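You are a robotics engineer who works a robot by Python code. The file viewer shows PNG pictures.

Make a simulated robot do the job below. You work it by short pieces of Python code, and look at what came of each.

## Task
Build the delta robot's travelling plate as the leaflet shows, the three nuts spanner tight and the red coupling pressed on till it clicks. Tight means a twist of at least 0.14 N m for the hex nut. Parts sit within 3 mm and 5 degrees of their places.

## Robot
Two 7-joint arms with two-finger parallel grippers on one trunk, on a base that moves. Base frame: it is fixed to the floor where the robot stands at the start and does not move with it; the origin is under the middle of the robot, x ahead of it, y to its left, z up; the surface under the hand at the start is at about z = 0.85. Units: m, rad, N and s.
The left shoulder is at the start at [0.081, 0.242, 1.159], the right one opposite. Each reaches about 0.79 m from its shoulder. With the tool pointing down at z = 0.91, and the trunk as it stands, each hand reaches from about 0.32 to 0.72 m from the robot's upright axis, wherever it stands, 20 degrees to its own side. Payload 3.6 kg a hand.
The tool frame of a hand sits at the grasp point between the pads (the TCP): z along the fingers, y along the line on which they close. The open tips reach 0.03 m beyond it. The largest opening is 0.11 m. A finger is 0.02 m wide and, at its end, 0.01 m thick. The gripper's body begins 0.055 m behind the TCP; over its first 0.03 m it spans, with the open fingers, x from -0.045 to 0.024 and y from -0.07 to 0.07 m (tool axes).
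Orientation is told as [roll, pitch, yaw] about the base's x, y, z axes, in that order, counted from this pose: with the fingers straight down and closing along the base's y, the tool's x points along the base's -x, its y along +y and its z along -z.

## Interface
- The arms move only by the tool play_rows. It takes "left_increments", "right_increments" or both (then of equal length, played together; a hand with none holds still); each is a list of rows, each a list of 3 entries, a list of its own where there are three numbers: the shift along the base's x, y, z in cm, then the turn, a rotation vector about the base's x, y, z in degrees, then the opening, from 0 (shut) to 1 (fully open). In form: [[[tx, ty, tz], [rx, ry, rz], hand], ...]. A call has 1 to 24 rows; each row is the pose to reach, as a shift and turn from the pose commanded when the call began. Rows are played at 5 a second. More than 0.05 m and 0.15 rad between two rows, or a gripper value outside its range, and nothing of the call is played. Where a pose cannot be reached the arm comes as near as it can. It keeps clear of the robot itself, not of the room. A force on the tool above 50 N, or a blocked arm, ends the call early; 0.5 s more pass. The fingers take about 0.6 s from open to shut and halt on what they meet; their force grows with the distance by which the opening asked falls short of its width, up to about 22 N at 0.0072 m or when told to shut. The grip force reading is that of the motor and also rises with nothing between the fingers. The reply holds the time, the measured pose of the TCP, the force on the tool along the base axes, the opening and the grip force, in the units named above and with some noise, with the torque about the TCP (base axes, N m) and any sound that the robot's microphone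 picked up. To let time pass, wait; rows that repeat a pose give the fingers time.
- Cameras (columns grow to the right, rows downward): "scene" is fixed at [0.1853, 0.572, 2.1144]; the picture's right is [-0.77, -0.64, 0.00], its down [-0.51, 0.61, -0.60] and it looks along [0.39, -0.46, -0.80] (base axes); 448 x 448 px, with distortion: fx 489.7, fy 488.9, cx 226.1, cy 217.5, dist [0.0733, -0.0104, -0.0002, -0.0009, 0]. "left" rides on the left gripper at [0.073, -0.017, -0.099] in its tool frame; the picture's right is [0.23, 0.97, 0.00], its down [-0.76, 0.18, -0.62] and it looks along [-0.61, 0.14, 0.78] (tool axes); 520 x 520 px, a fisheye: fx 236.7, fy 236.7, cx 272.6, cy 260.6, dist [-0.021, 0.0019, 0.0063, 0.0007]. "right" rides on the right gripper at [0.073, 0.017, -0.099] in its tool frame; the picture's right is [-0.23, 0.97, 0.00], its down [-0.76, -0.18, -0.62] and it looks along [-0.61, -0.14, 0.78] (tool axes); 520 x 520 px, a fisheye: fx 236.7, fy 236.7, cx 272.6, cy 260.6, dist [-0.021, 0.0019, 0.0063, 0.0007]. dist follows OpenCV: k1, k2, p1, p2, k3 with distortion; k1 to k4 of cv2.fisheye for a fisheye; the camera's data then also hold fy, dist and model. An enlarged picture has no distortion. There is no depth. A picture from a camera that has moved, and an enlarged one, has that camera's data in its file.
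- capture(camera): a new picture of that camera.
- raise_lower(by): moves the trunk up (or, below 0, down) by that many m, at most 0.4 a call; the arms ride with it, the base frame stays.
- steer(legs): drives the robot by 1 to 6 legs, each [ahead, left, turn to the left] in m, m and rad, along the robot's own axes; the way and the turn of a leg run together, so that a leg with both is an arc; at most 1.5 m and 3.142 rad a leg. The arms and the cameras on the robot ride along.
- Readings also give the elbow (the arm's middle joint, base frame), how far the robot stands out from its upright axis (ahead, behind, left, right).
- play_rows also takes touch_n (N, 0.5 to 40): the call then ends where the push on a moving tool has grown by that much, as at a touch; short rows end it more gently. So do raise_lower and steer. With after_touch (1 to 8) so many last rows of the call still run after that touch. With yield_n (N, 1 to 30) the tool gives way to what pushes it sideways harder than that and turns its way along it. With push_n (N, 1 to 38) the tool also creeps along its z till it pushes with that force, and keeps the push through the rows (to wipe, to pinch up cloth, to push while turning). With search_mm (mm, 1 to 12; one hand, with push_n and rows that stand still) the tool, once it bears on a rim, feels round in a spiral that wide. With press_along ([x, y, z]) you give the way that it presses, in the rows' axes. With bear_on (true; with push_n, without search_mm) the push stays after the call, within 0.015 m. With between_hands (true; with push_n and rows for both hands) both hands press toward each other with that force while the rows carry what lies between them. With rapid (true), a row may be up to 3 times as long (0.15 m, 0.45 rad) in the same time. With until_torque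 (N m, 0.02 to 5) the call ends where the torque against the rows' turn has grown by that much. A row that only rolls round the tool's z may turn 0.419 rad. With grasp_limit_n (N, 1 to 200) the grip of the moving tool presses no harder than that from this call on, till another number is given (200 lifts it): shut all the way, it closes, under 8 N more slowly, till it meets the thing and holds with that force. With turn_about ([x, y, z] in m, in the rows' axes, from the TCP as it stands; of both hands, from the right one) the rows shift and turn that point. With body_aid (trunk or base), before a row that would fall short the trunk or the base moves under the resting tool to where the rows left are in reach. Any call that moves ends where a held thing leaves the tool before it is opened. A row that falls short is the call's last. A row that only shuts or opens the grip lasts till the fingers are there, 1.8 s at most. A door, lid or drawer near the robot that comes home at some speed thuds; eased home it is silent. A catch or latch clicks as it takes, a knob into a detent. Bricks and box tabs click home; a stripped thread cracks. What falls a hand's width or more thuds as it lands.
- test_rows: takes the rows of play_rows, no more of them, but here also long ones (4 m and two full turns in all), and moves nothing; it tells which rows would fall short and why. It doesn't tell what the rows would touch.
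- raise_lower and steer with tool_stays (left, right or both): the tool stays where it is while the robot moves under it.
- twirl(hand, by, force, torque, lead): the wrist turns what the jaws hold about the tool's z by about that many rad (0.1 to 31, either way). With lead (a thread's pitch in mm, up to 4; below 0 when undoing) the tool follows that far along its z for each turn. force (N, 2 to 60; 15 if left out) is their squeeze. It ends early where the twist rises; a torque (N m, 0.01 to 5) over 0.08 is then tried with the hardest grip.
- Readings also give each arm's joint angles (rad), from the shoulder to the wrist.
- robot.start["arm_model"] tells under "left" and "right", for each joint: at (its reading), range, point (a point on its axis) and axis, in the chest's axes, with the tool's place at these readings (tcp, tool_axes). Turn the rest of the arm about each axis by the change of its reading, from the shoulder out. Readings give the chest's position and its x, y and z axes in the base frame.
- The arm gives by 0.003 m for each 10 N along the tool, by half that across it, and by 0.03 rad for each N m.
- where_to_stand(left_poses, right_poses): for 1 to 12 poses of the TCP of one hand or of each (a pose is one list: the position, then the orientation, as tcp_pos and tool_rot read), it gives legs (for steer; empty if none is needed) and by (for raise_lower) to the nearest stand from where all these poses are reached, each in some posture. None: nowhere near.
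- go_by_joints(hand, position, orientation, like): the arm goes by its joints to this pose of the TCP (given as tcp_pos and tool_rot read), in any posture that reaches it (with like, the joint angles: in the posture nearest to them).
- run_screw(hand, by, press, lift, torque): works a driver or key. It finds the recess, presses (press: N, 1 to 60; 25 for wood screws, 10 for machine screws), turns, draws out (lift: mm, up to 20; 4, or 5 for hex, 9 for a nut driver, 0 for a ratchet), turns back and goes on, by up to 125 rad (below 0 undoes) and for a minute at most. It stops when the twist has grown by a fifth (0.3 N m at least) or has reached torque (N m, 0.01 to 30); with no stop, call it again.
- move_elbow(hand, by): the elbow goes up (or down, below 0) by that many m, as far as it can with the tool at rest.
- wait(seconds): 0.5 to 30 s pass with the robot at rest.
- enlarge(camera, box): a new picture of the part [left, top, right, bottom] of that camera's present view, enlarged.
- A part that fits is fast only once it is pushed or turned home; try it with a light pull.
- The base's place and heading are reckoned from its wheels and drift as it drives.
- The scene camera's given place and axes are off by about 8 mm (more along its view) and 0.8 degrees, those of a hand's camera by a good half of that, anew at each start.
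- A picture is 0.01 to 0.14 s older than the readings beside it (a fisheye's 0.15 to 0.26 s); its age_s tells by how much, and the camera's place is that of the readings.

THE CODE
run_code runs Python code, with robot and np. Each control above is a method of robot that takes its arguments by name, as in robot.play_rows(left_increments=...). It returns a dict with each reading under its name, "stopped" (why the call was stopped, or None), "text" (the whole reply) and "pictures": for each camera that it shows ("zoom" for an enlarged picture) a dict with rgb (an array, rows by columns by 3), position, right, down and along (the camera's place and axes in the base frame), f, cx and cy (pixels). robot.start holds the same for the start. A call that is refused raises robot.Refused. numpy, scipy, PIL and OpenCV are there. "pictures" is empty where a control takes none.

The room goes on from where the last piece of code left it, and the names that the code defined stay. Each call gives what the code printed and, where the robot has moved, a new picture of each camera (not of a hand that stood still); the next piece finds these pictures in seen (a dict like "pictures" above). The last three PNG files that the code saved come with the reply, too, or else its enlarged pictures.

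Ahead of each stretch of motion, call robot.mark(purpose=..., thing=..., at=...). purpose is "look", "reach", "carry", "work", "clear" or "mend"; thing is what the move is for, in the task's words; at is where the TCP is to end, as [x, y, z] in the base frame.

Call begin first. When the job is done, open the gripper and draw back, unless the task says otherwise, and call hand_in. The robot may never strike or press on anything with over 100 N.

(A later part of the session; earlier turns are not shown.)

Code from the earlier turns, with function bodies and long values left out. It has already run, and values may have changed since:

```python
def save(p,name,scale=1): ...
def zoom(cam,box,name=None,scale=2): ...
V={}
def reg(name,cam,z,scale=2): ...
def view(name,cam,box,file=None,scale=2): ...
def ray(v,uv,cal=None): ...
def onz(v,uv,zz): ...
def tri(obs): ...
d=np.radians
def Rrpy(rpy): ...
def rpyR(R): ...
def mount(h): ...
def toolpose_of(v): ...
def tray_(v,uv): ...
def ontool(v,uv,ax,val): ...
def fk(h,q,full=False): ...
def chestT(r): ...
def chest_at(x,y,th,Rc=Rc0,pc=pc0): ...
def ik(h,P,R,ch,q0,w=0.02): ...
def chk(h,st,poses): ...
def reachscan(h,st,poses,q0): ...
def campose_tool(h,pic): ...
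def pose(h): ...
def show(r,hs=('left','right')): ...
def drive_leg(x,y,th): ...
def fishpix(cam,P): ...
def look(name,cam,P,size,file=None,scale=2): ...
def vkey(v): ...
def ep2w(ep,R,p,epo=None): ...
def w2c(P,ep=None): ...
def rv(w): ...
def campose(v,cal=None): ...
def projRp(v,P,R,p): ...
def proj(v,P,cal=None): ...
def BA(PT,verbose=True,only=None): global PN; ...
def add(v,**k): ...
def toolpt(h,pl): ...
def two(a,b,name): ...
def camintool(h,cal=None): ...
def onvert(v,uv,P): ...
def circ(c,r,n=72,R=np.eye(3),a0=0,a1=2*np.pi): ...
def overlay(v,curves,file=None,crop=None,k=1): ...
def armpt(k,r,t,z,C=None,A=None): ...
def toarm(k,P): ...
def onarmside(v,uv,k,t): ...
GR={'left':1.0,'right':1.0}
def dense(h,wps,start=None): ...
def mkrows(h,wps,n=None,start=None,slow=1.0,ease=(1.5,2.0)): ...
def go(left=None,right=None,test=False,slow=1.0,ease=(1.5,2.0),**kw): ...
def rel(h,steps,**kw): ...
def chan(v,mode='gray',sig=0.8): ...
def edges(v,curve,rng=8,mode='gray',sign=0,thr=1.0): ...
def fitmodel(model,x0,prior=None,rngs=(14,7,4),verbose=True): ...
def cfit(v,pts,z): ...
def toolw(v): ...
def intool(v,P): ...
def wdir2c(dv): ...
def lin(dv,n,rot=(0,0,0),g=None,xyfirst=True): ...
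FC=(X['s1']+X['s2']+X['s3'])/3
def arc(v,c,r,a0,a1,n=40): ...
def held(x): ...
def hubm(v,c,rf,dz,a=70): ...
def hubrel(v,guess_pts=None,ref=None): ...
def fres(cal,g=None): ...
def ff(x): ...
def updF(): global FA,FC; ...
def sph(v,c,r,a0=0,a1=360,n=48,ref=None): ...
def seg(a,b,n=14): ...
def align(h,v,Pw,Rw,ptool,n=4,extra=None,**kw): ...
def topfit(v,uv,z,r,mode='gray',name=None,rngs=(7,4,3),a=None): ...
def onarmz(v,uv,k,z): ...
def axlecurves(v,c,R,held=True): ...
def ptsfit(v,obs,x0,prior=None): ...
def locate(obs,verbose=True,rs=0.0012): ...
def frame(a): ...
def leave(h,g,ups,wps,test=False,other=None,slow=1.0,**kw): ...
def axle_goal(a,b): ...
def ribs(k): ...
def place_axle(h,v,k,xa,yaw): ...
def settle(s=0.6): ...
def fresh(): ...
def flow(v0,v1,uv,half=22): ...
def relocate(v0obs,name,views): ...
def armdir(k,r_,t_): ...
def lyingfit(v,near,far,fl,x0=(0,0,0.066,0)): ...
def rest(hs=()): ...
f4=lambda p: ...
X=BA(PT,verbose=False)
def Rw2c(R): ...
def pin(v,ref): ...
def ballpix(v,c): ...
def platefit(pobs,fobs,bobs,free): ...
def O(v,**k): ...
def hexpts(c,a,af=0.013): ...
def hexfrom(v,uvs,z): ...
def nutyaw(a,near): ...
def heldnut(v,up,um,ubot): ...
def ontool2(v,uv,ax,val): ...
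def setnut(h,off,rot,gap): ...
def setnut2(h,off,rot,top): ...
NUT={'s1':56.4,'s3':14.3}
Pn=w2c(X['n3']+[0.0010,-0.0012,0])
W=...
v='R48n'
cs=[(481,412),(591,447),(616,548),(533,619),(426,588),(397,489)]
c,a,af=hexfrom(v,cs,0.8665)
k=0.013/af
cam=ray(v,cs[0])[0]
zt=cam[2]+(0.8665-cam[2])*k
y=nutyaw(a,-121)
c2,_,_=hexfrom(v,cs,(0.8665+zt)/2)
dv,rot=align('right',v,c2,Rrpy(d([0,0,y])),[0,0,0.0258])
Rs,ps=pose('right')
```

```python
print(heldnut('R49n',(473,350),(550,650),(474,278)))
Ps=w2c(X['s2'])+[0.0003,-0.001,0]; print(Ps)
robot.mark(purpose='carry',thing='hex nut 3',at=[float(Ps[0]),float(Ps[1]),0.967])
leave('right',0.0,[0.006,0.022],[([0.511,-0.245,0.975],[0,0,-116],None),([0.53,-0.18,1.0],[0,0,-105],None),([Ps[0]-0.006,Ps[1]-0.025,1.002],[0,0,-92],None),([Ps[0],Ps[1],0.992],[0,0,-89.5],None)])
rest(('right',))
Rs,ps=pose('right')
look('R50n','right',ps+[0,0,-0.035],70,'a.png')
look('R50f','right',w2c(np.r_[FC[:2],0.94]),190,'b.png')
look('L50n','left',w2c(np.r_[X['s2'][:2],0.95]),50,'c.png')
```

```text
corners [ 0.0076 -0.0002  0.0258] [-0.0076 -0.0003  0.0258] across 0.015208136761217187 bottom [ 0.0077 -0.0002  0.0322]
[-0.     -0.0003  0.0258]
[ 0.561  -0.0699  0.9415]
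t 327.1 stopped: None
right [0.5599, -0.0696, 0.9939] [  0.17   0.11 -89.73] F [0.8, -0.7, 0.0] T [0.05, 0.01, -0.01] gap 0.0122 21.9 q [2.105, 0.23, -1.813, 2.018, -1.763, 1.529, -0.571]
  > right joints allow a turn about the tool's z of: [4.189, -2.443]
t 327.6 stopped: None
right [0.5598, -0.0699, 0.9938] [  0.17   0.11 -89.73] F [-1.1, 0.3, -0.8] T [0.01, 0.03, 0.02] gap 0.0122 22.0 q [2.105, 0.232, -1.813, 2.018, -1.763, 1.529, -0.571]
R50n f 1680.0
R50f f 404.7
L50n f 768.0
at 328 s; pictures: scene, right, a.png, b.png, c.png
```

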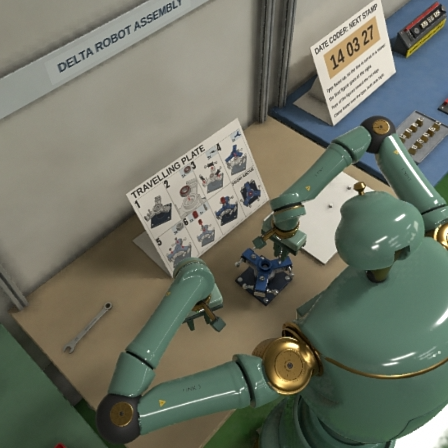

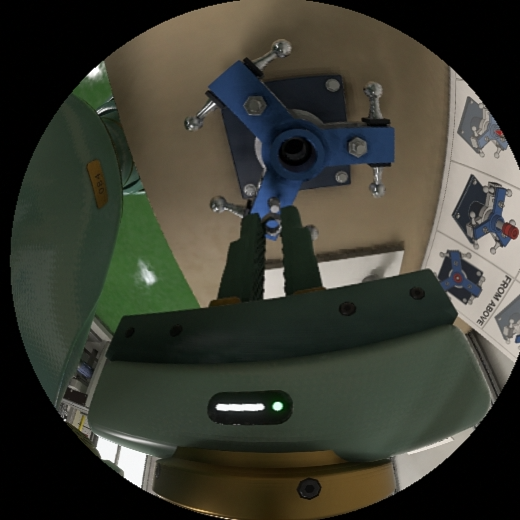

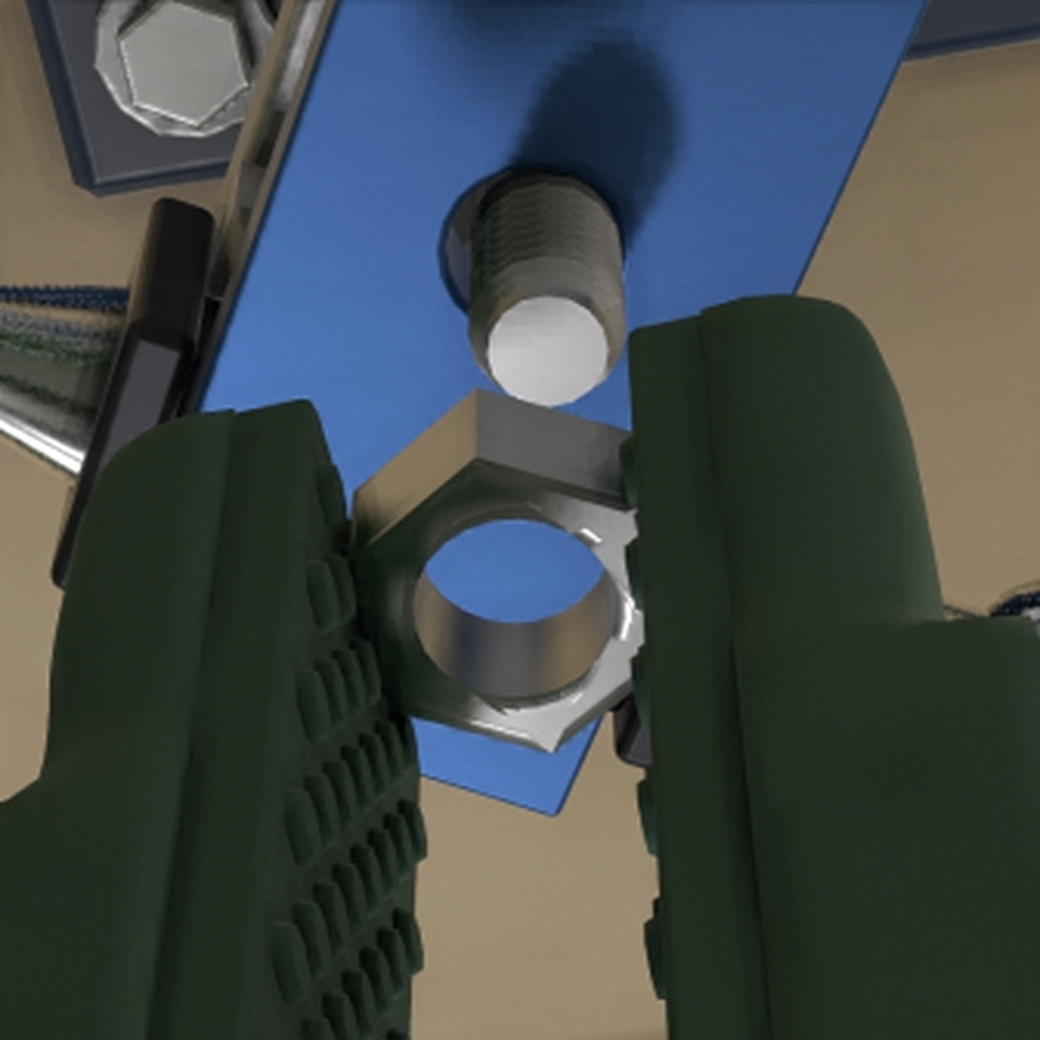

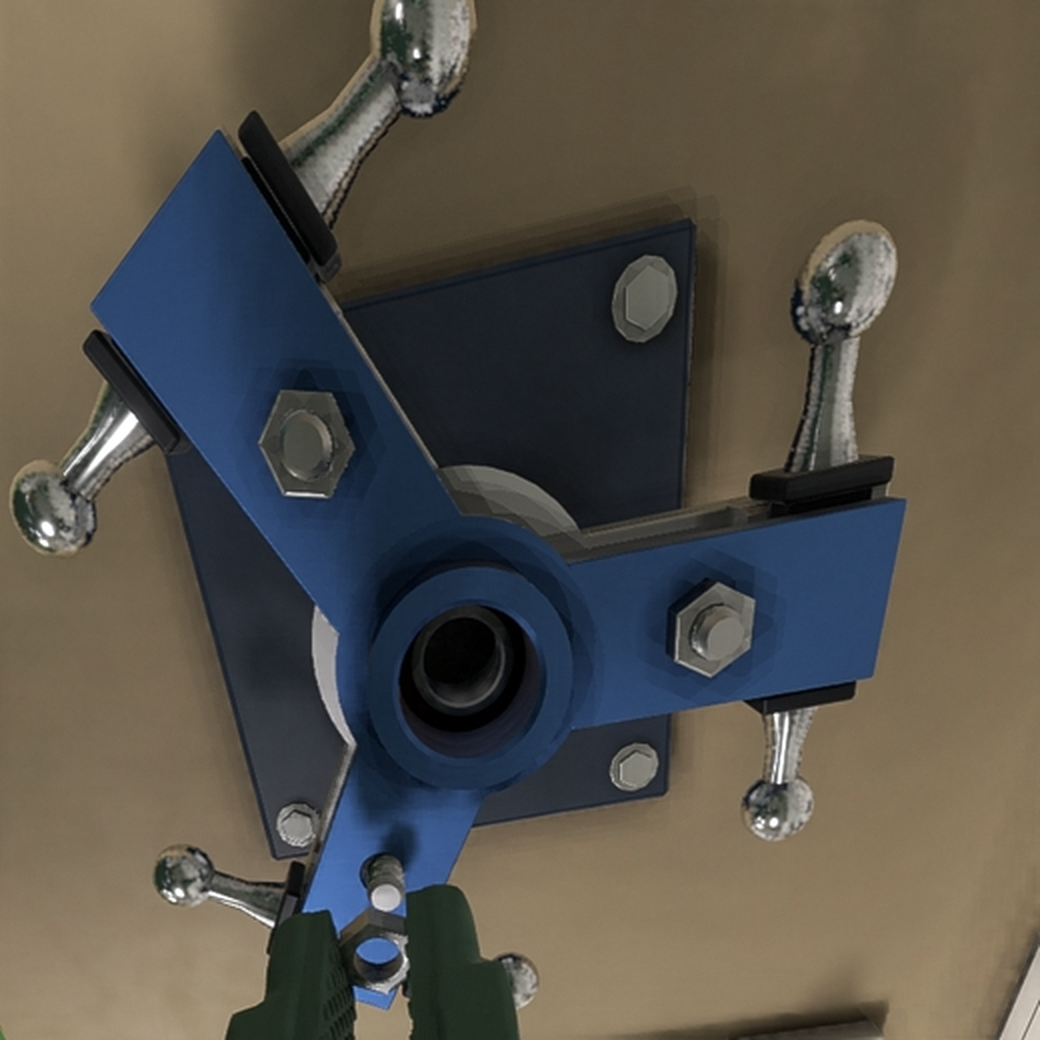

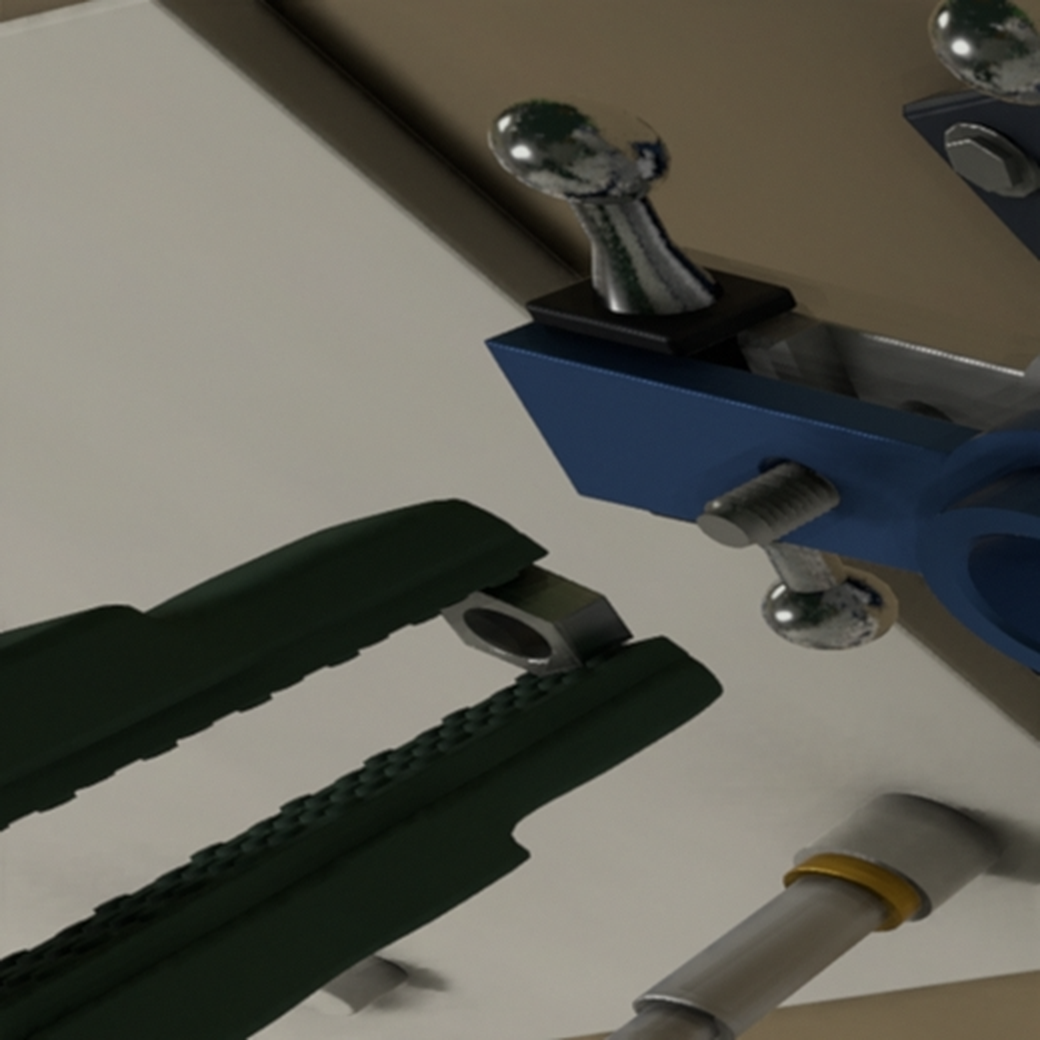

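```python
u2=topfit('R50n',(548,351),0.9415,0.003)
u1=topfit('R50f',(722,637),0.9415,0.003)
locate([('R50n',X['s2'],u2),('R50f',X['s1'],u1),('R50f',X['s3'],(302,446))])
pn=heldnut('R50n',(476,459),(552,752),(477,389))
Rt,pt=toolw('R50n'); print(np.degrees(rpyR(Rt)))
N=pt+Rt@pn; off=N-X['s2']; print('nut top centre',N,'off',off)
pin('L50n','L28f')
ul=topfit('L50n',(724,530),0.9415,0.003); locate([('L50n',X['s2'],ul)])
overlay('L50n',[circ(N,0.0042),circ(X['s2'],0.003)],'a.png',crop=(380,420,900,780),k=2)
print('tri',tri([('L50n',(506,634)),('R50n',tuple(proj('R50n',N)[0]))])-X['s2'])
```

```text
fit [ 0.555  -0.0743  0.003 ] n [36] med res 0.21
fit [ 0.6217 -0.0408  0.0029] n [35] med res 0.2
PN [-0.6  0.3 -0.6] [ 0.   -0.01  0.  ] res [-0.3 -0.1  0.9 -0.4  0.1  0.8]
corners [ 0.0075 -0.0001  0.0258] [-0.0075 -0.0002  0.0258] across 0.014993215694274576 bottom [ 0.0076 -0.0001  0.032 ]
[  0.0643   0.0244 -90.3888]
nut top centre [ 0.553  -0.0732  0.967 ] off [-0.0015  0.0006  0.0255]
fit [ 0.5544 -0.0736  0.0029] n [36] med res 0.17
PN [ 0.   0.3 -0.5] [0. 0. 0.] res [ 0. -0.]
tri [-0.0014  0.0014  0.0271]
at 328 s; pictures: a.png
```

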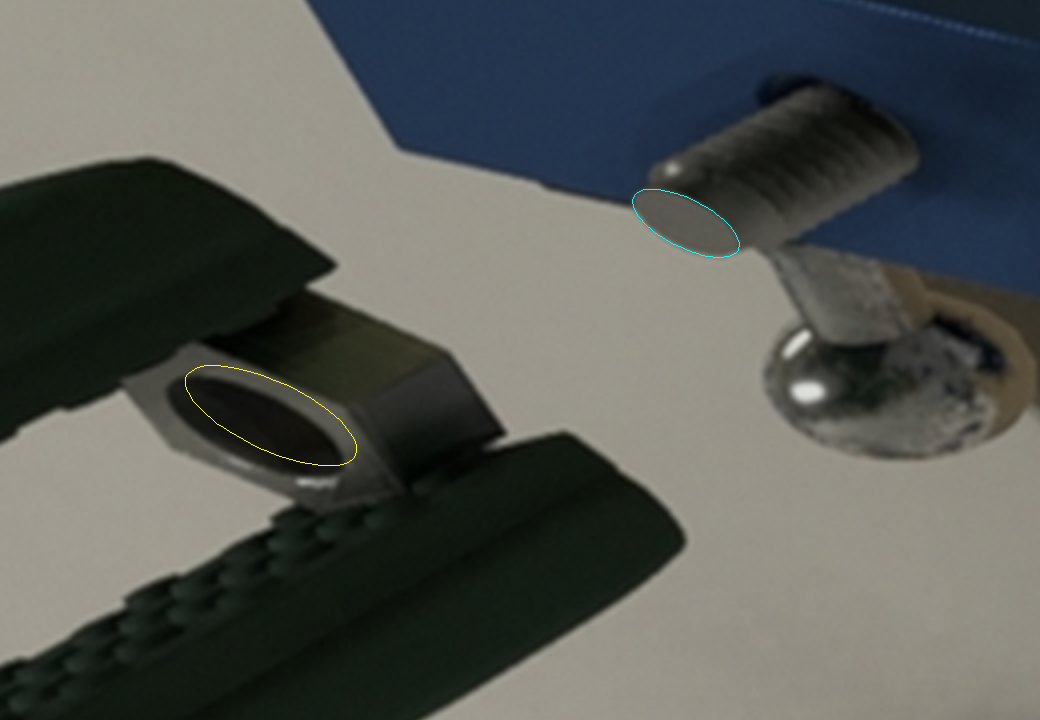

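```python
r=setnut2('right',[-0.0014,0.0009],[-0.1,-0.05,0],0.0263)
r=rest(('right',)); print(r['right_mean force'])
Rs,ps=pose('right')
look('R51n','right',ps+[0,0,-0.03],70,'a.png')
look('L51n','left',w2c(np.r_[X['s2'][:2],0.938]),30,'c.png')
```

```text
t 330.8 stopped: stopped in row 12 (right hand): the force on the tool changed by as much as was asked; the commanded pose now lies on the row's line, as far along as the tool got
right [0.5614, -0.0701, 0.9661] [  0.29  -0.34 -89.78] F [-1.0, -0.2, 1.7] T [0.03, 0.06, 0.01] gap 0.0122 21.8 q [2.056, 0.216, -1.859, 2.019, -1.819, 1.487, -0.534]
  > right joints allow a turn about the tool's z of: [4.189, -2.443]
  > stopped in row 12 (right hand): the force on the tool changed by as much as was asked; the commanded pose now lies on the row's line, as far along as the tool got
t 331.3 stopped: None
right [0.5614, -0.0701, 0.9661] [  0.29  -0.34 -89.78] F [-1.2, -0.3, 1.3] T [0.03, 0.06, 0.01] gap 0.0122 21.6 q [2.056, 0.216, -1.859, 2.019, -1.819, 1.487, -0.534]
[-1.46, -0.47, 1.03]
R51n f 1689.1
L51n f 1365.5
at 331 s; pictures: scene, right, a.png, c.png
```

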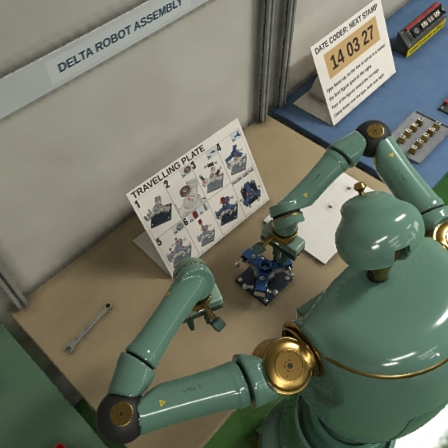

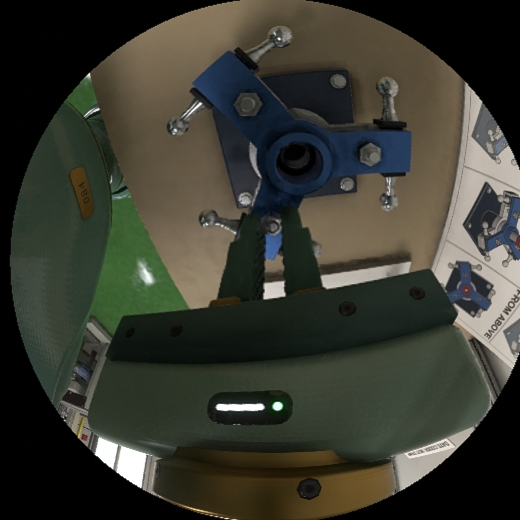

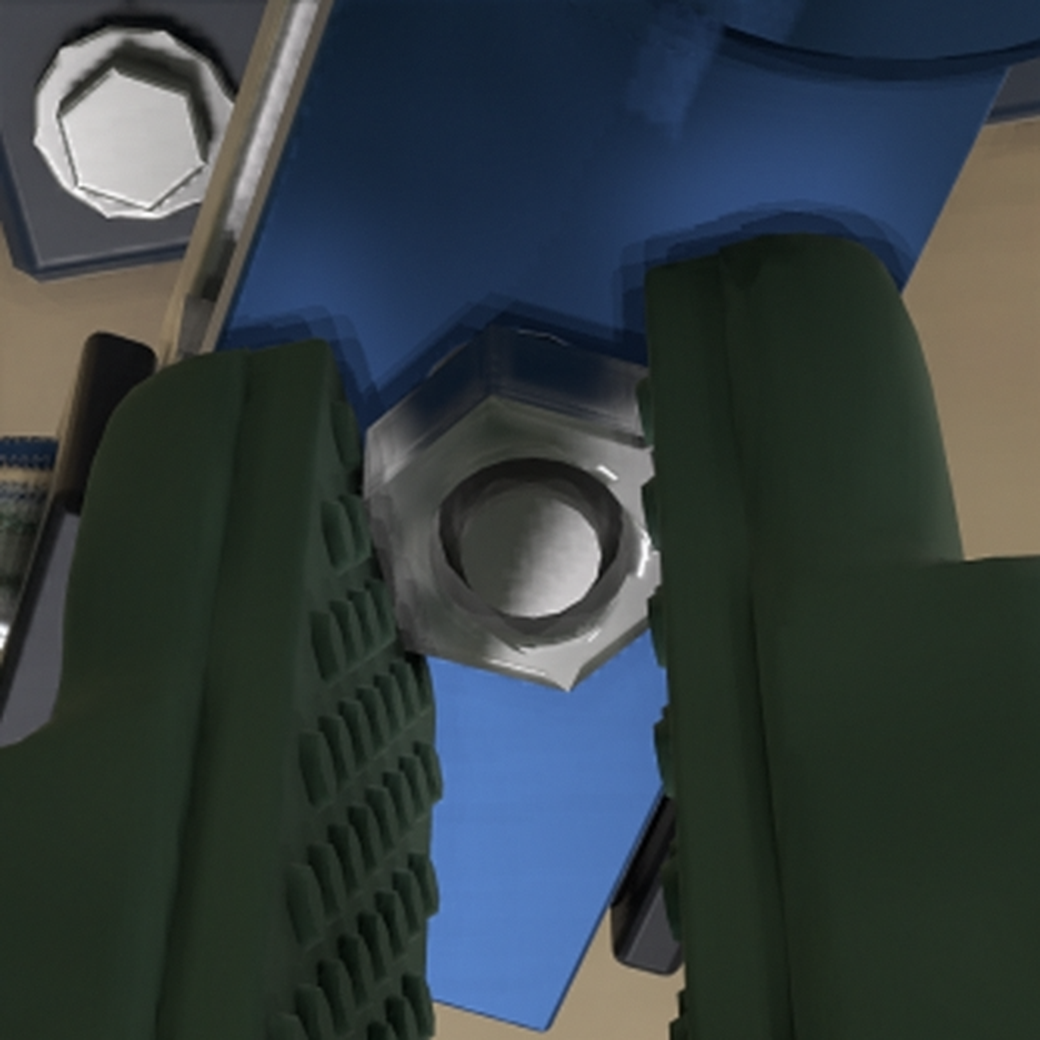

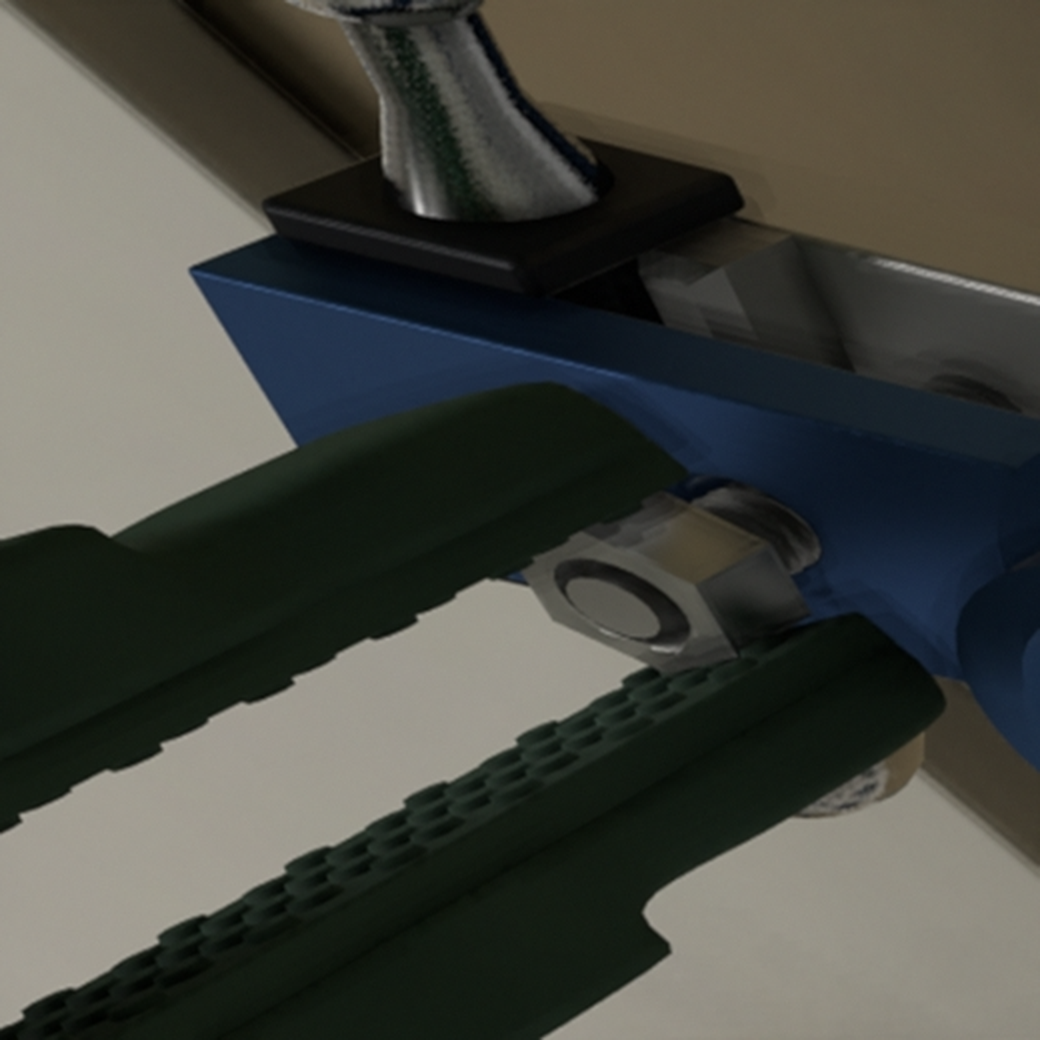

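```python
robot.mark(purpose='work',thing='hex nut 3',at=[0.5614,-0.0701,0.961])
r=robot.twirl(hand='right',by=31,lead=1.25,torque=0.2); show(r,('right',))
look('R52n','right',w2c(np.r_[X['s2'][:2],0.933]),90,'a.png')
```

```text
t 397.1 stopped: None
right [0.5623, -0.0695, 0.9626] [-0.17  0.46 49.45] F [0.4, -0.2, -0.2] T [-0.06, 0.03, 0.01] gap 0.0218 0.2 q [1.578, 0.243, -1.417, 2.012, -2.435, 2.176, 3.009]
  > fingers rolled: 22.689
  > strokes: 8
R52n f 1295.9
at 397 s; pictures: scene, right, a.png
```

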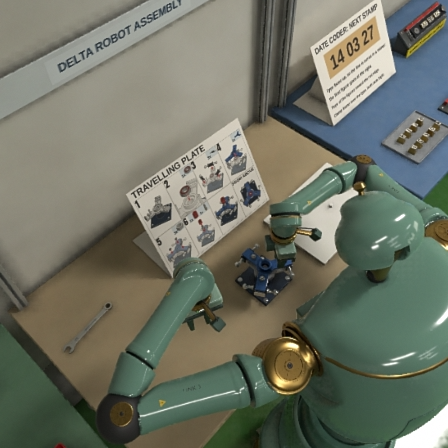

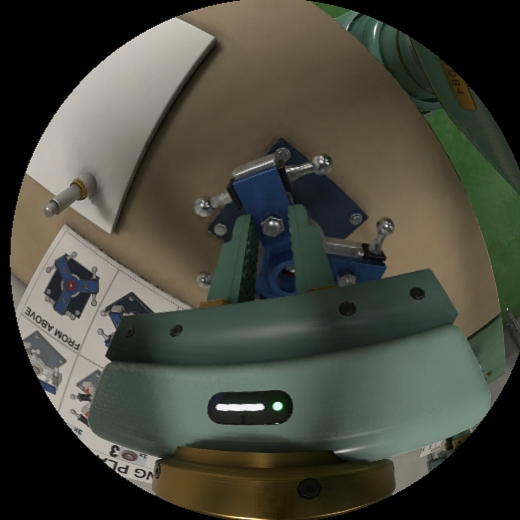

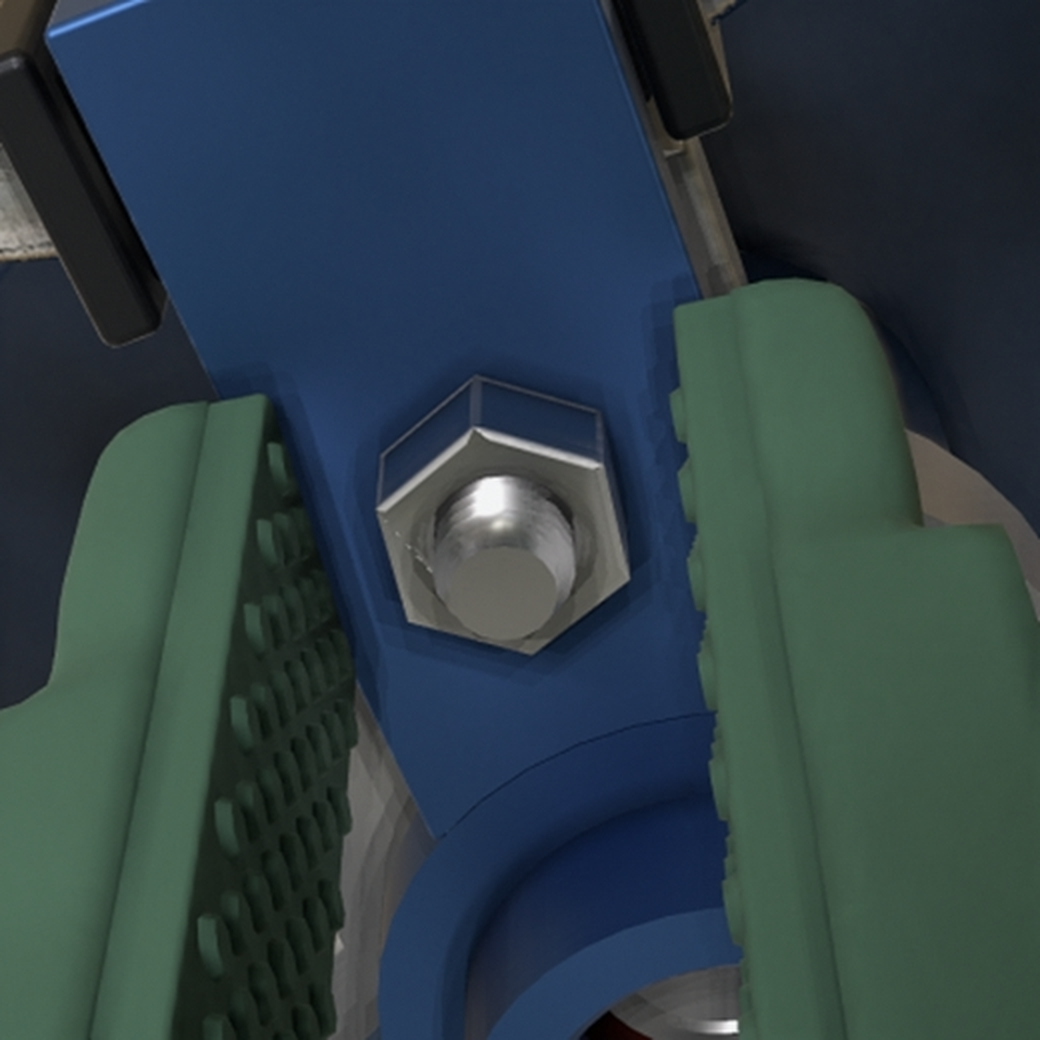

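```python
r=robot.twirl(hand='right',by=4.5,lead=1.25,torque=0.16,force=22); show(r,('right',))
look('R53n','right',w2c(np.r_[X['s2'][:2],0.933]),90,'a.png')
```

```text
t 423.6 stopped: the twist at the wrist rose to the torque asked for
right [0.5599, -0.072, 0.9627] [ 0.06  1.2  69.33] F [0.0, -0.1, 0.2] T [0.02, -0.01, -0.02] gap 0.0412 0.0 q [1.663, 0.253, -1.496, 2.012, -2.309, 2.061, 2.733]
  > fingers rolled: 2.601
  > strokes: 3
  > stopped: the twist at the wrist rose to the torque asked for
R53n f 1301.3
at 424 s; pictures: scene, right, a.png
```

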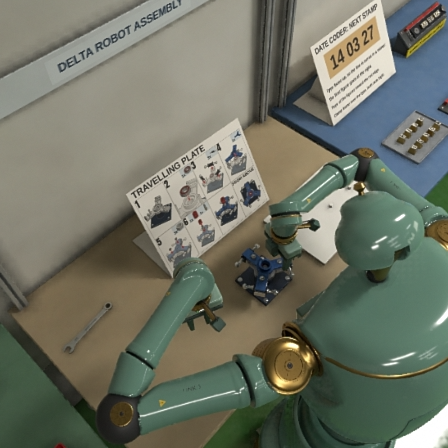

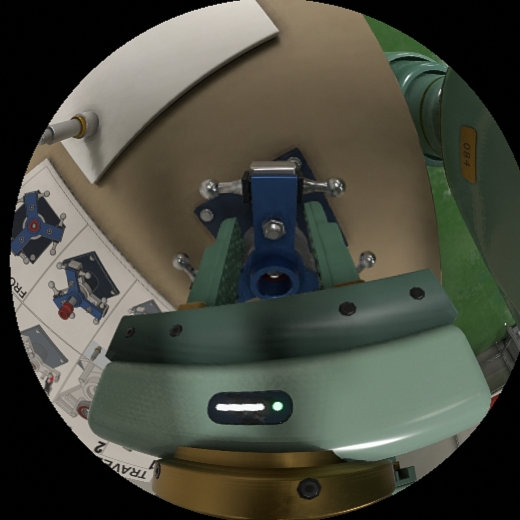

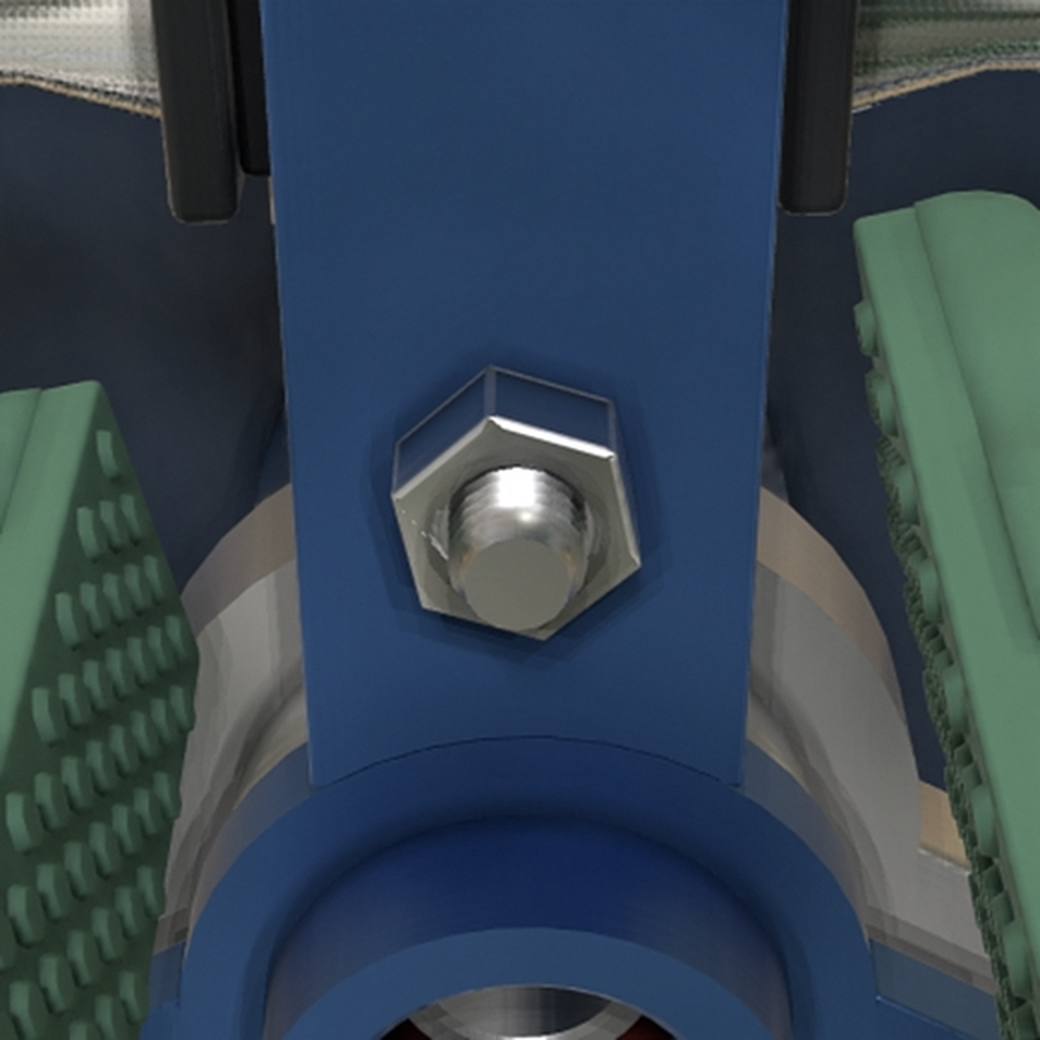

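```python
GR['right']=0.375
for v,u0,cs in (('R52n',(502,592),[(475,427),(603,464),(630,579),(530,655),(408,621),(377,508)]),('R53n',(516,585),[(492,416),(616,453),(640,565),(542,640),(422,607),(392,495)])):
    ut=topfit(v,u0,0.9415,0.003); locate([(v,X['s2'],ut)])
    for z_ in (0.935,0.9355,0.936,0.9365):
        c,a,af=hexfrom(v,cs,z_); print(z_,np.round(c-X['s2'],4),round(a,1),round(af,5))
print([k for k in V if 'sp' in k.lower() or k.startswith('S')])
print({k:np.round(X[k],4) for k in X if k[0] in 'jr'})
look('S53sp','scene',[0.862,0.385,0.853],64,'a.png')
look('L53n','left',w2c(np.r_[X['s2'][:2],0.935]),30,'c.png')
```

```text
fit [ 0.5555 -0.0745  0.003 ] n [33] med res 0.25
PN [-1.   0.8 -0.2] [0. 0. 0.] res [ 0. -0.]
0.935 [ 0.0006  0.0004 -0.0065] 18.2 0.01311
0.9355 [ 0.0003  0.0003 -0.006 ] 18.2 0.01306
0.936 [ 0.0001  0.0001 -0.0055] 18.2 0.01301
0.9365 [-0.0002 -0.0001 -0.005 ] 18.2 0.01295
fit [ 0.5547 -0.0742  0.003 ] n [35] med res 0.43
PN [-0.3  0.4  0.1] [0. 0. 0.] res [0. 0.]
0.935 [ 0.0002  0.0003 -0.0065] 37.8 0.01316
0.9355 [ 0.     0.    -0.006] 37.8 0.01311
0.936 [-0.0001 -0.0002 -0.0055] 37.8 0.01306
0.9365 [-0.0003 -0.0004 -0.005 ] 37.8 0.01301
['St', 'Sf', 'Sl', 'Sa', 'Sall', 'Sp', 'Sh', 'Sb', 'S9', 'Sw', 'S16', 'S21', 'S23', 'S24', 'S25', 'S26', 'S27', 'Ssp', 'Ssr', 'S31', 'S33', 'S40n']
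{'ring': array([0.8676, 0.3078, 0.8582]), 'j1': array([0.8512, 0.4522, 0.8539]), 'j2': array([0.8639, 0.4568, 0.8537]), 'j3': array([0.8595, 0.4703, 0.8536])}
S53sp f 3449.7
L53n f 1375.5
at 424 s; pictures: a.png, c.png
```

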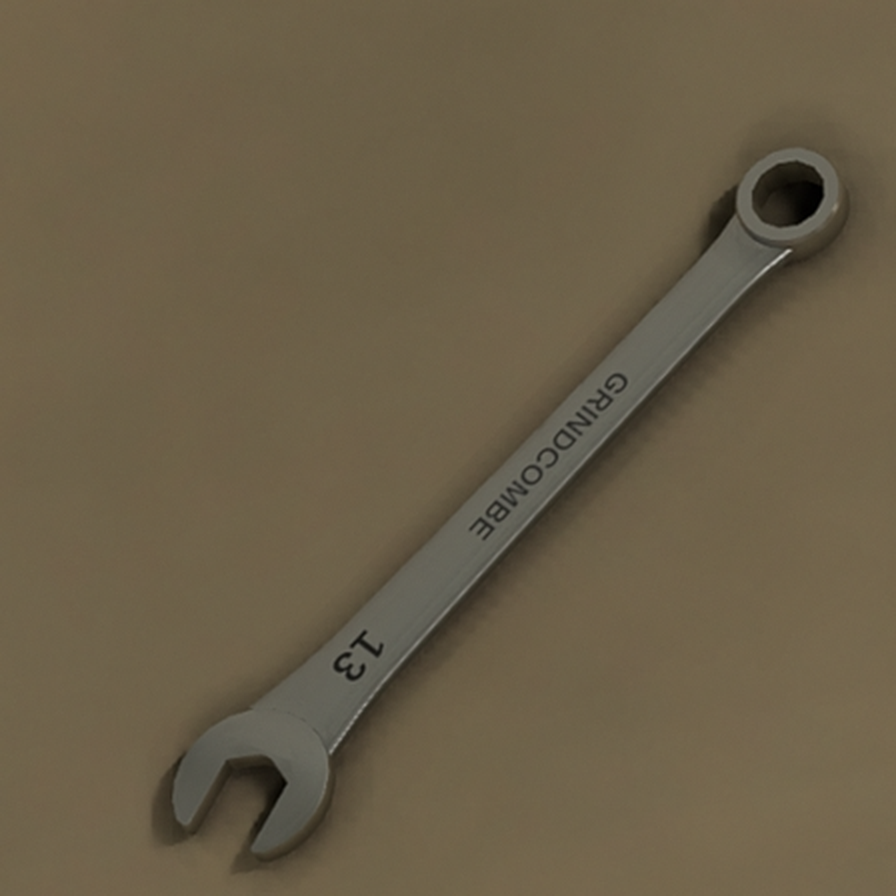

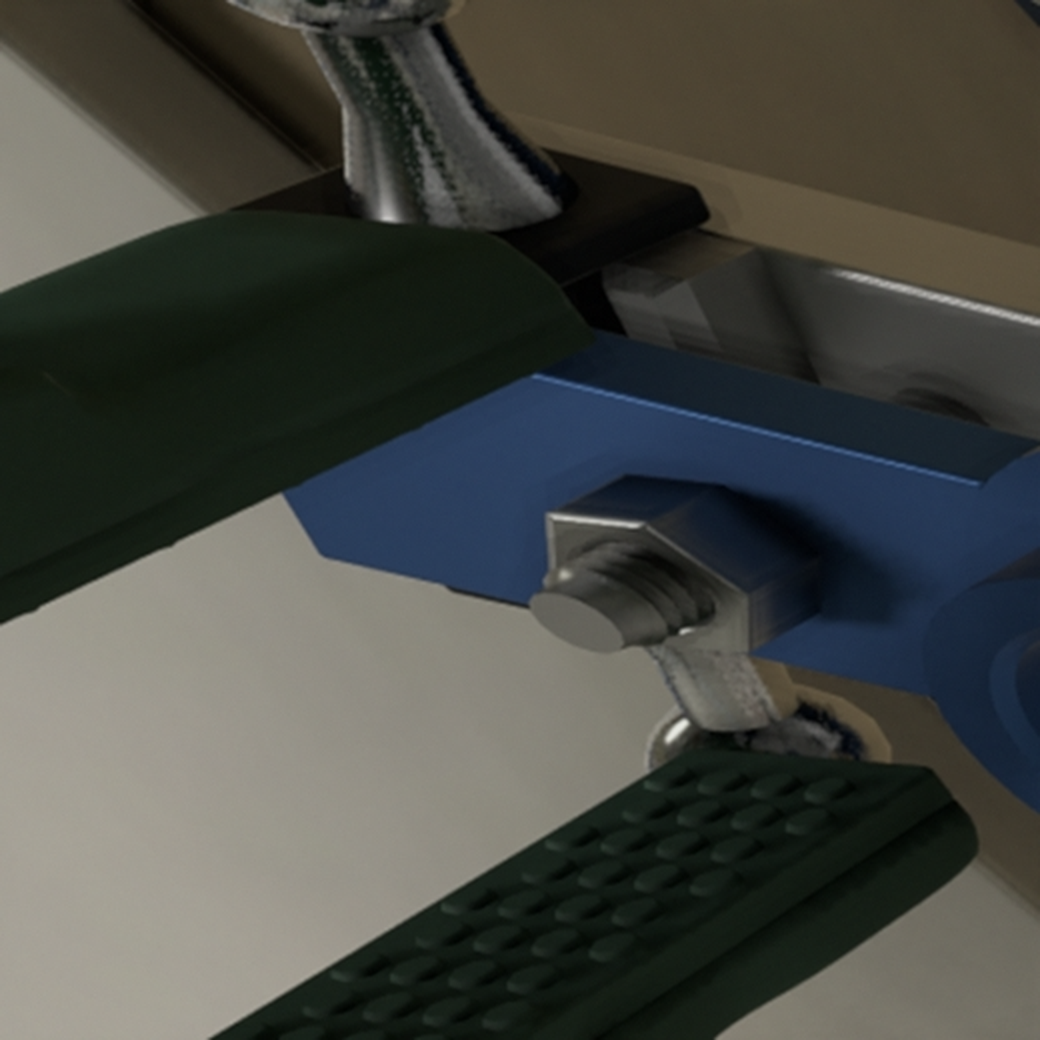

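```python
NUT['s2']=37.8
Psh=w2c([0.6557,-0.2533,0.93]); Psp=w2c([0.8615,0.388,0.853]); print(Psh,Psp)
WR=[([0.575,-0.10,1.005],[0,0,88],0.33),([0.63,-0.20,1.01],[0,0,140],0.3),([Psh[0],Psh[1],0.99],[0,0,183],0.3)]
WL=[([0.72,0.33,1.0],[0,0,-55],0.26),([Psp[0]-0.01,Psp[1]-0.003,0.95],[0,0,-81],0.25),([Psp[0],Psp[1],0.91],[0,0,-84],0.25)]
leave('right',GR['right'],[0.008,0.024],WR,other=WL,test=True)
print({k:np.round(X[k],4) for k in X if k[0] not in 'snjrb'})
```

```text
[ 0.6635 -0.2476  0.93  ] [0.8636 0.3955 0.853 ]
19 every row is in reach
{'Ta': array([ 0.6879, -0.5464,  0.8587]), 'Tb': array([ 0.7082, -0.207 ,  0.8587]), 'Tc': array([ 0.469 , -0.1931,  0.8587]), 'Td': array([ 0.4493, -0.5318,  0.8587]), 'h1': array([ 0.6378, -0.3962,  0.8718]), 'h2': array([ 0.564 , -0.3969,  0.8823]), 'h3': array([ 0.5997, -0.3322,  0.8716]), 'hubtop': array([ 0.602 , -0.3742,  0.8863]), 'coup': array([ 0.6456, -0.4768,  0.8899]), 'A1a': array([1.0089, 0.2967, 0.8581]), 'A1b': array([0.9284, 0.3236, 0.8582]), 'A3b': array([ 0.8114, -0.4592,  0.8582]), 'A3a': array([ 0.8831, -0.413 ,  0.8582]), 'c2a': array([ 0.5293, -0.4017,  0.8876]), 'c2b': array([ 0.5434, -0.4254,  0.8872]), 'c3a': array([ 0.5855, -0.2999,  0.8713]), 'c3b': array([ 0.6125, -0.2994,  0.867 ]), 'c1a': array([ 0.6595, -0.424 ,  0.8714]), 'c1b': array([ 0.6726, -0.4002,  0.8671]), 'A2b': array([0.9116, 0.1984, 0.8581]), 'A2a': array([0.9964, 0.1909, 0.8582]), 'Ltop': array([0.9355, 0.1141, 1.1154])}
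at 424 s; pictures: scene
```

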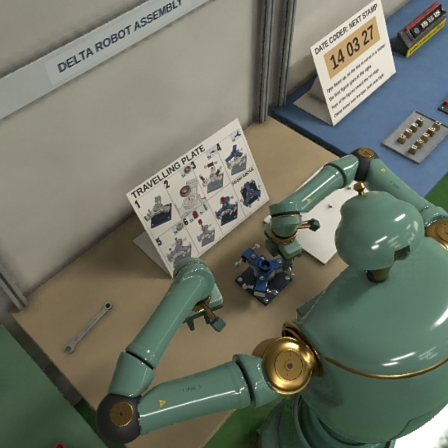

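```python
robot.mark(purpose='reach',thing='spanner',at=[float(Psp[0]),float(Psp[1]),0.881])
leave('right',GR['right'],[0.008,0.024],WR,other=WL)
rest(('left','right'))
look('L54j','left',w2c([0.856,0.459,0.853]),70,'a.png')
look('L54g','left',w2c([0.8615,0.39,0.853]),110,'b.png')
look('R54f','right',w2c(np.r_[FC[:2],0.93]),110,'c.png')
```

```text
t 428.3 stopped: None
right [0.6638, -0.2477, 0.9905] [  -0.23   -0.23 -177.1 ] F [-0.4, -0.5, -0.5] T [-0.01, -0.03, 0.02] gap 0.0334 0.0 q [1.939, 0.59, -1.763, 1.696, -1.963, 1.772, 0.225]
left [0.8644, 0.3948, 0.9096] [  0.   0. -84.] F [-0.7, 0.4, -1.2] T [-0.05, -0.01, 0.0] gap 0.0285 0.0 q [1.658, 1.073, -1.628, 1.108, 2.121, -1.721, -0.648]
  > left joints allow a turn about the tool's z of: [2.443, -3.84]
  > right joints allow a turn about the tool's z of: [3.142, -3.142]
t 428.8 stopped: None
left [0.8644, 0.3949, 0.9096] [  0.   0. -84.] F [0.2, 0.2, 0.3] T [0.0, -0.01, 0.0] gap 0.0285 0.1 q [1.658, 1.073, -1.628, 1.108, 2.121, -1.721, -0.648]
right [0.6638, -0.2476, 0.9906] [  -0.23   -0.23 -177.1 ] F [-0.2, 0.4, -0.2] T [0.0, -0.01, 0.04] gap 0.0334 0.1 q [1.939, 0.59, -1.763, 1.696, -1.963, 1.772, 0.225]
L54j f 1029.3
L54g f 1010.6
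R54f f 552.1
at 429 s; pictures: scene, right, left, a.png, b.png, c.png
```

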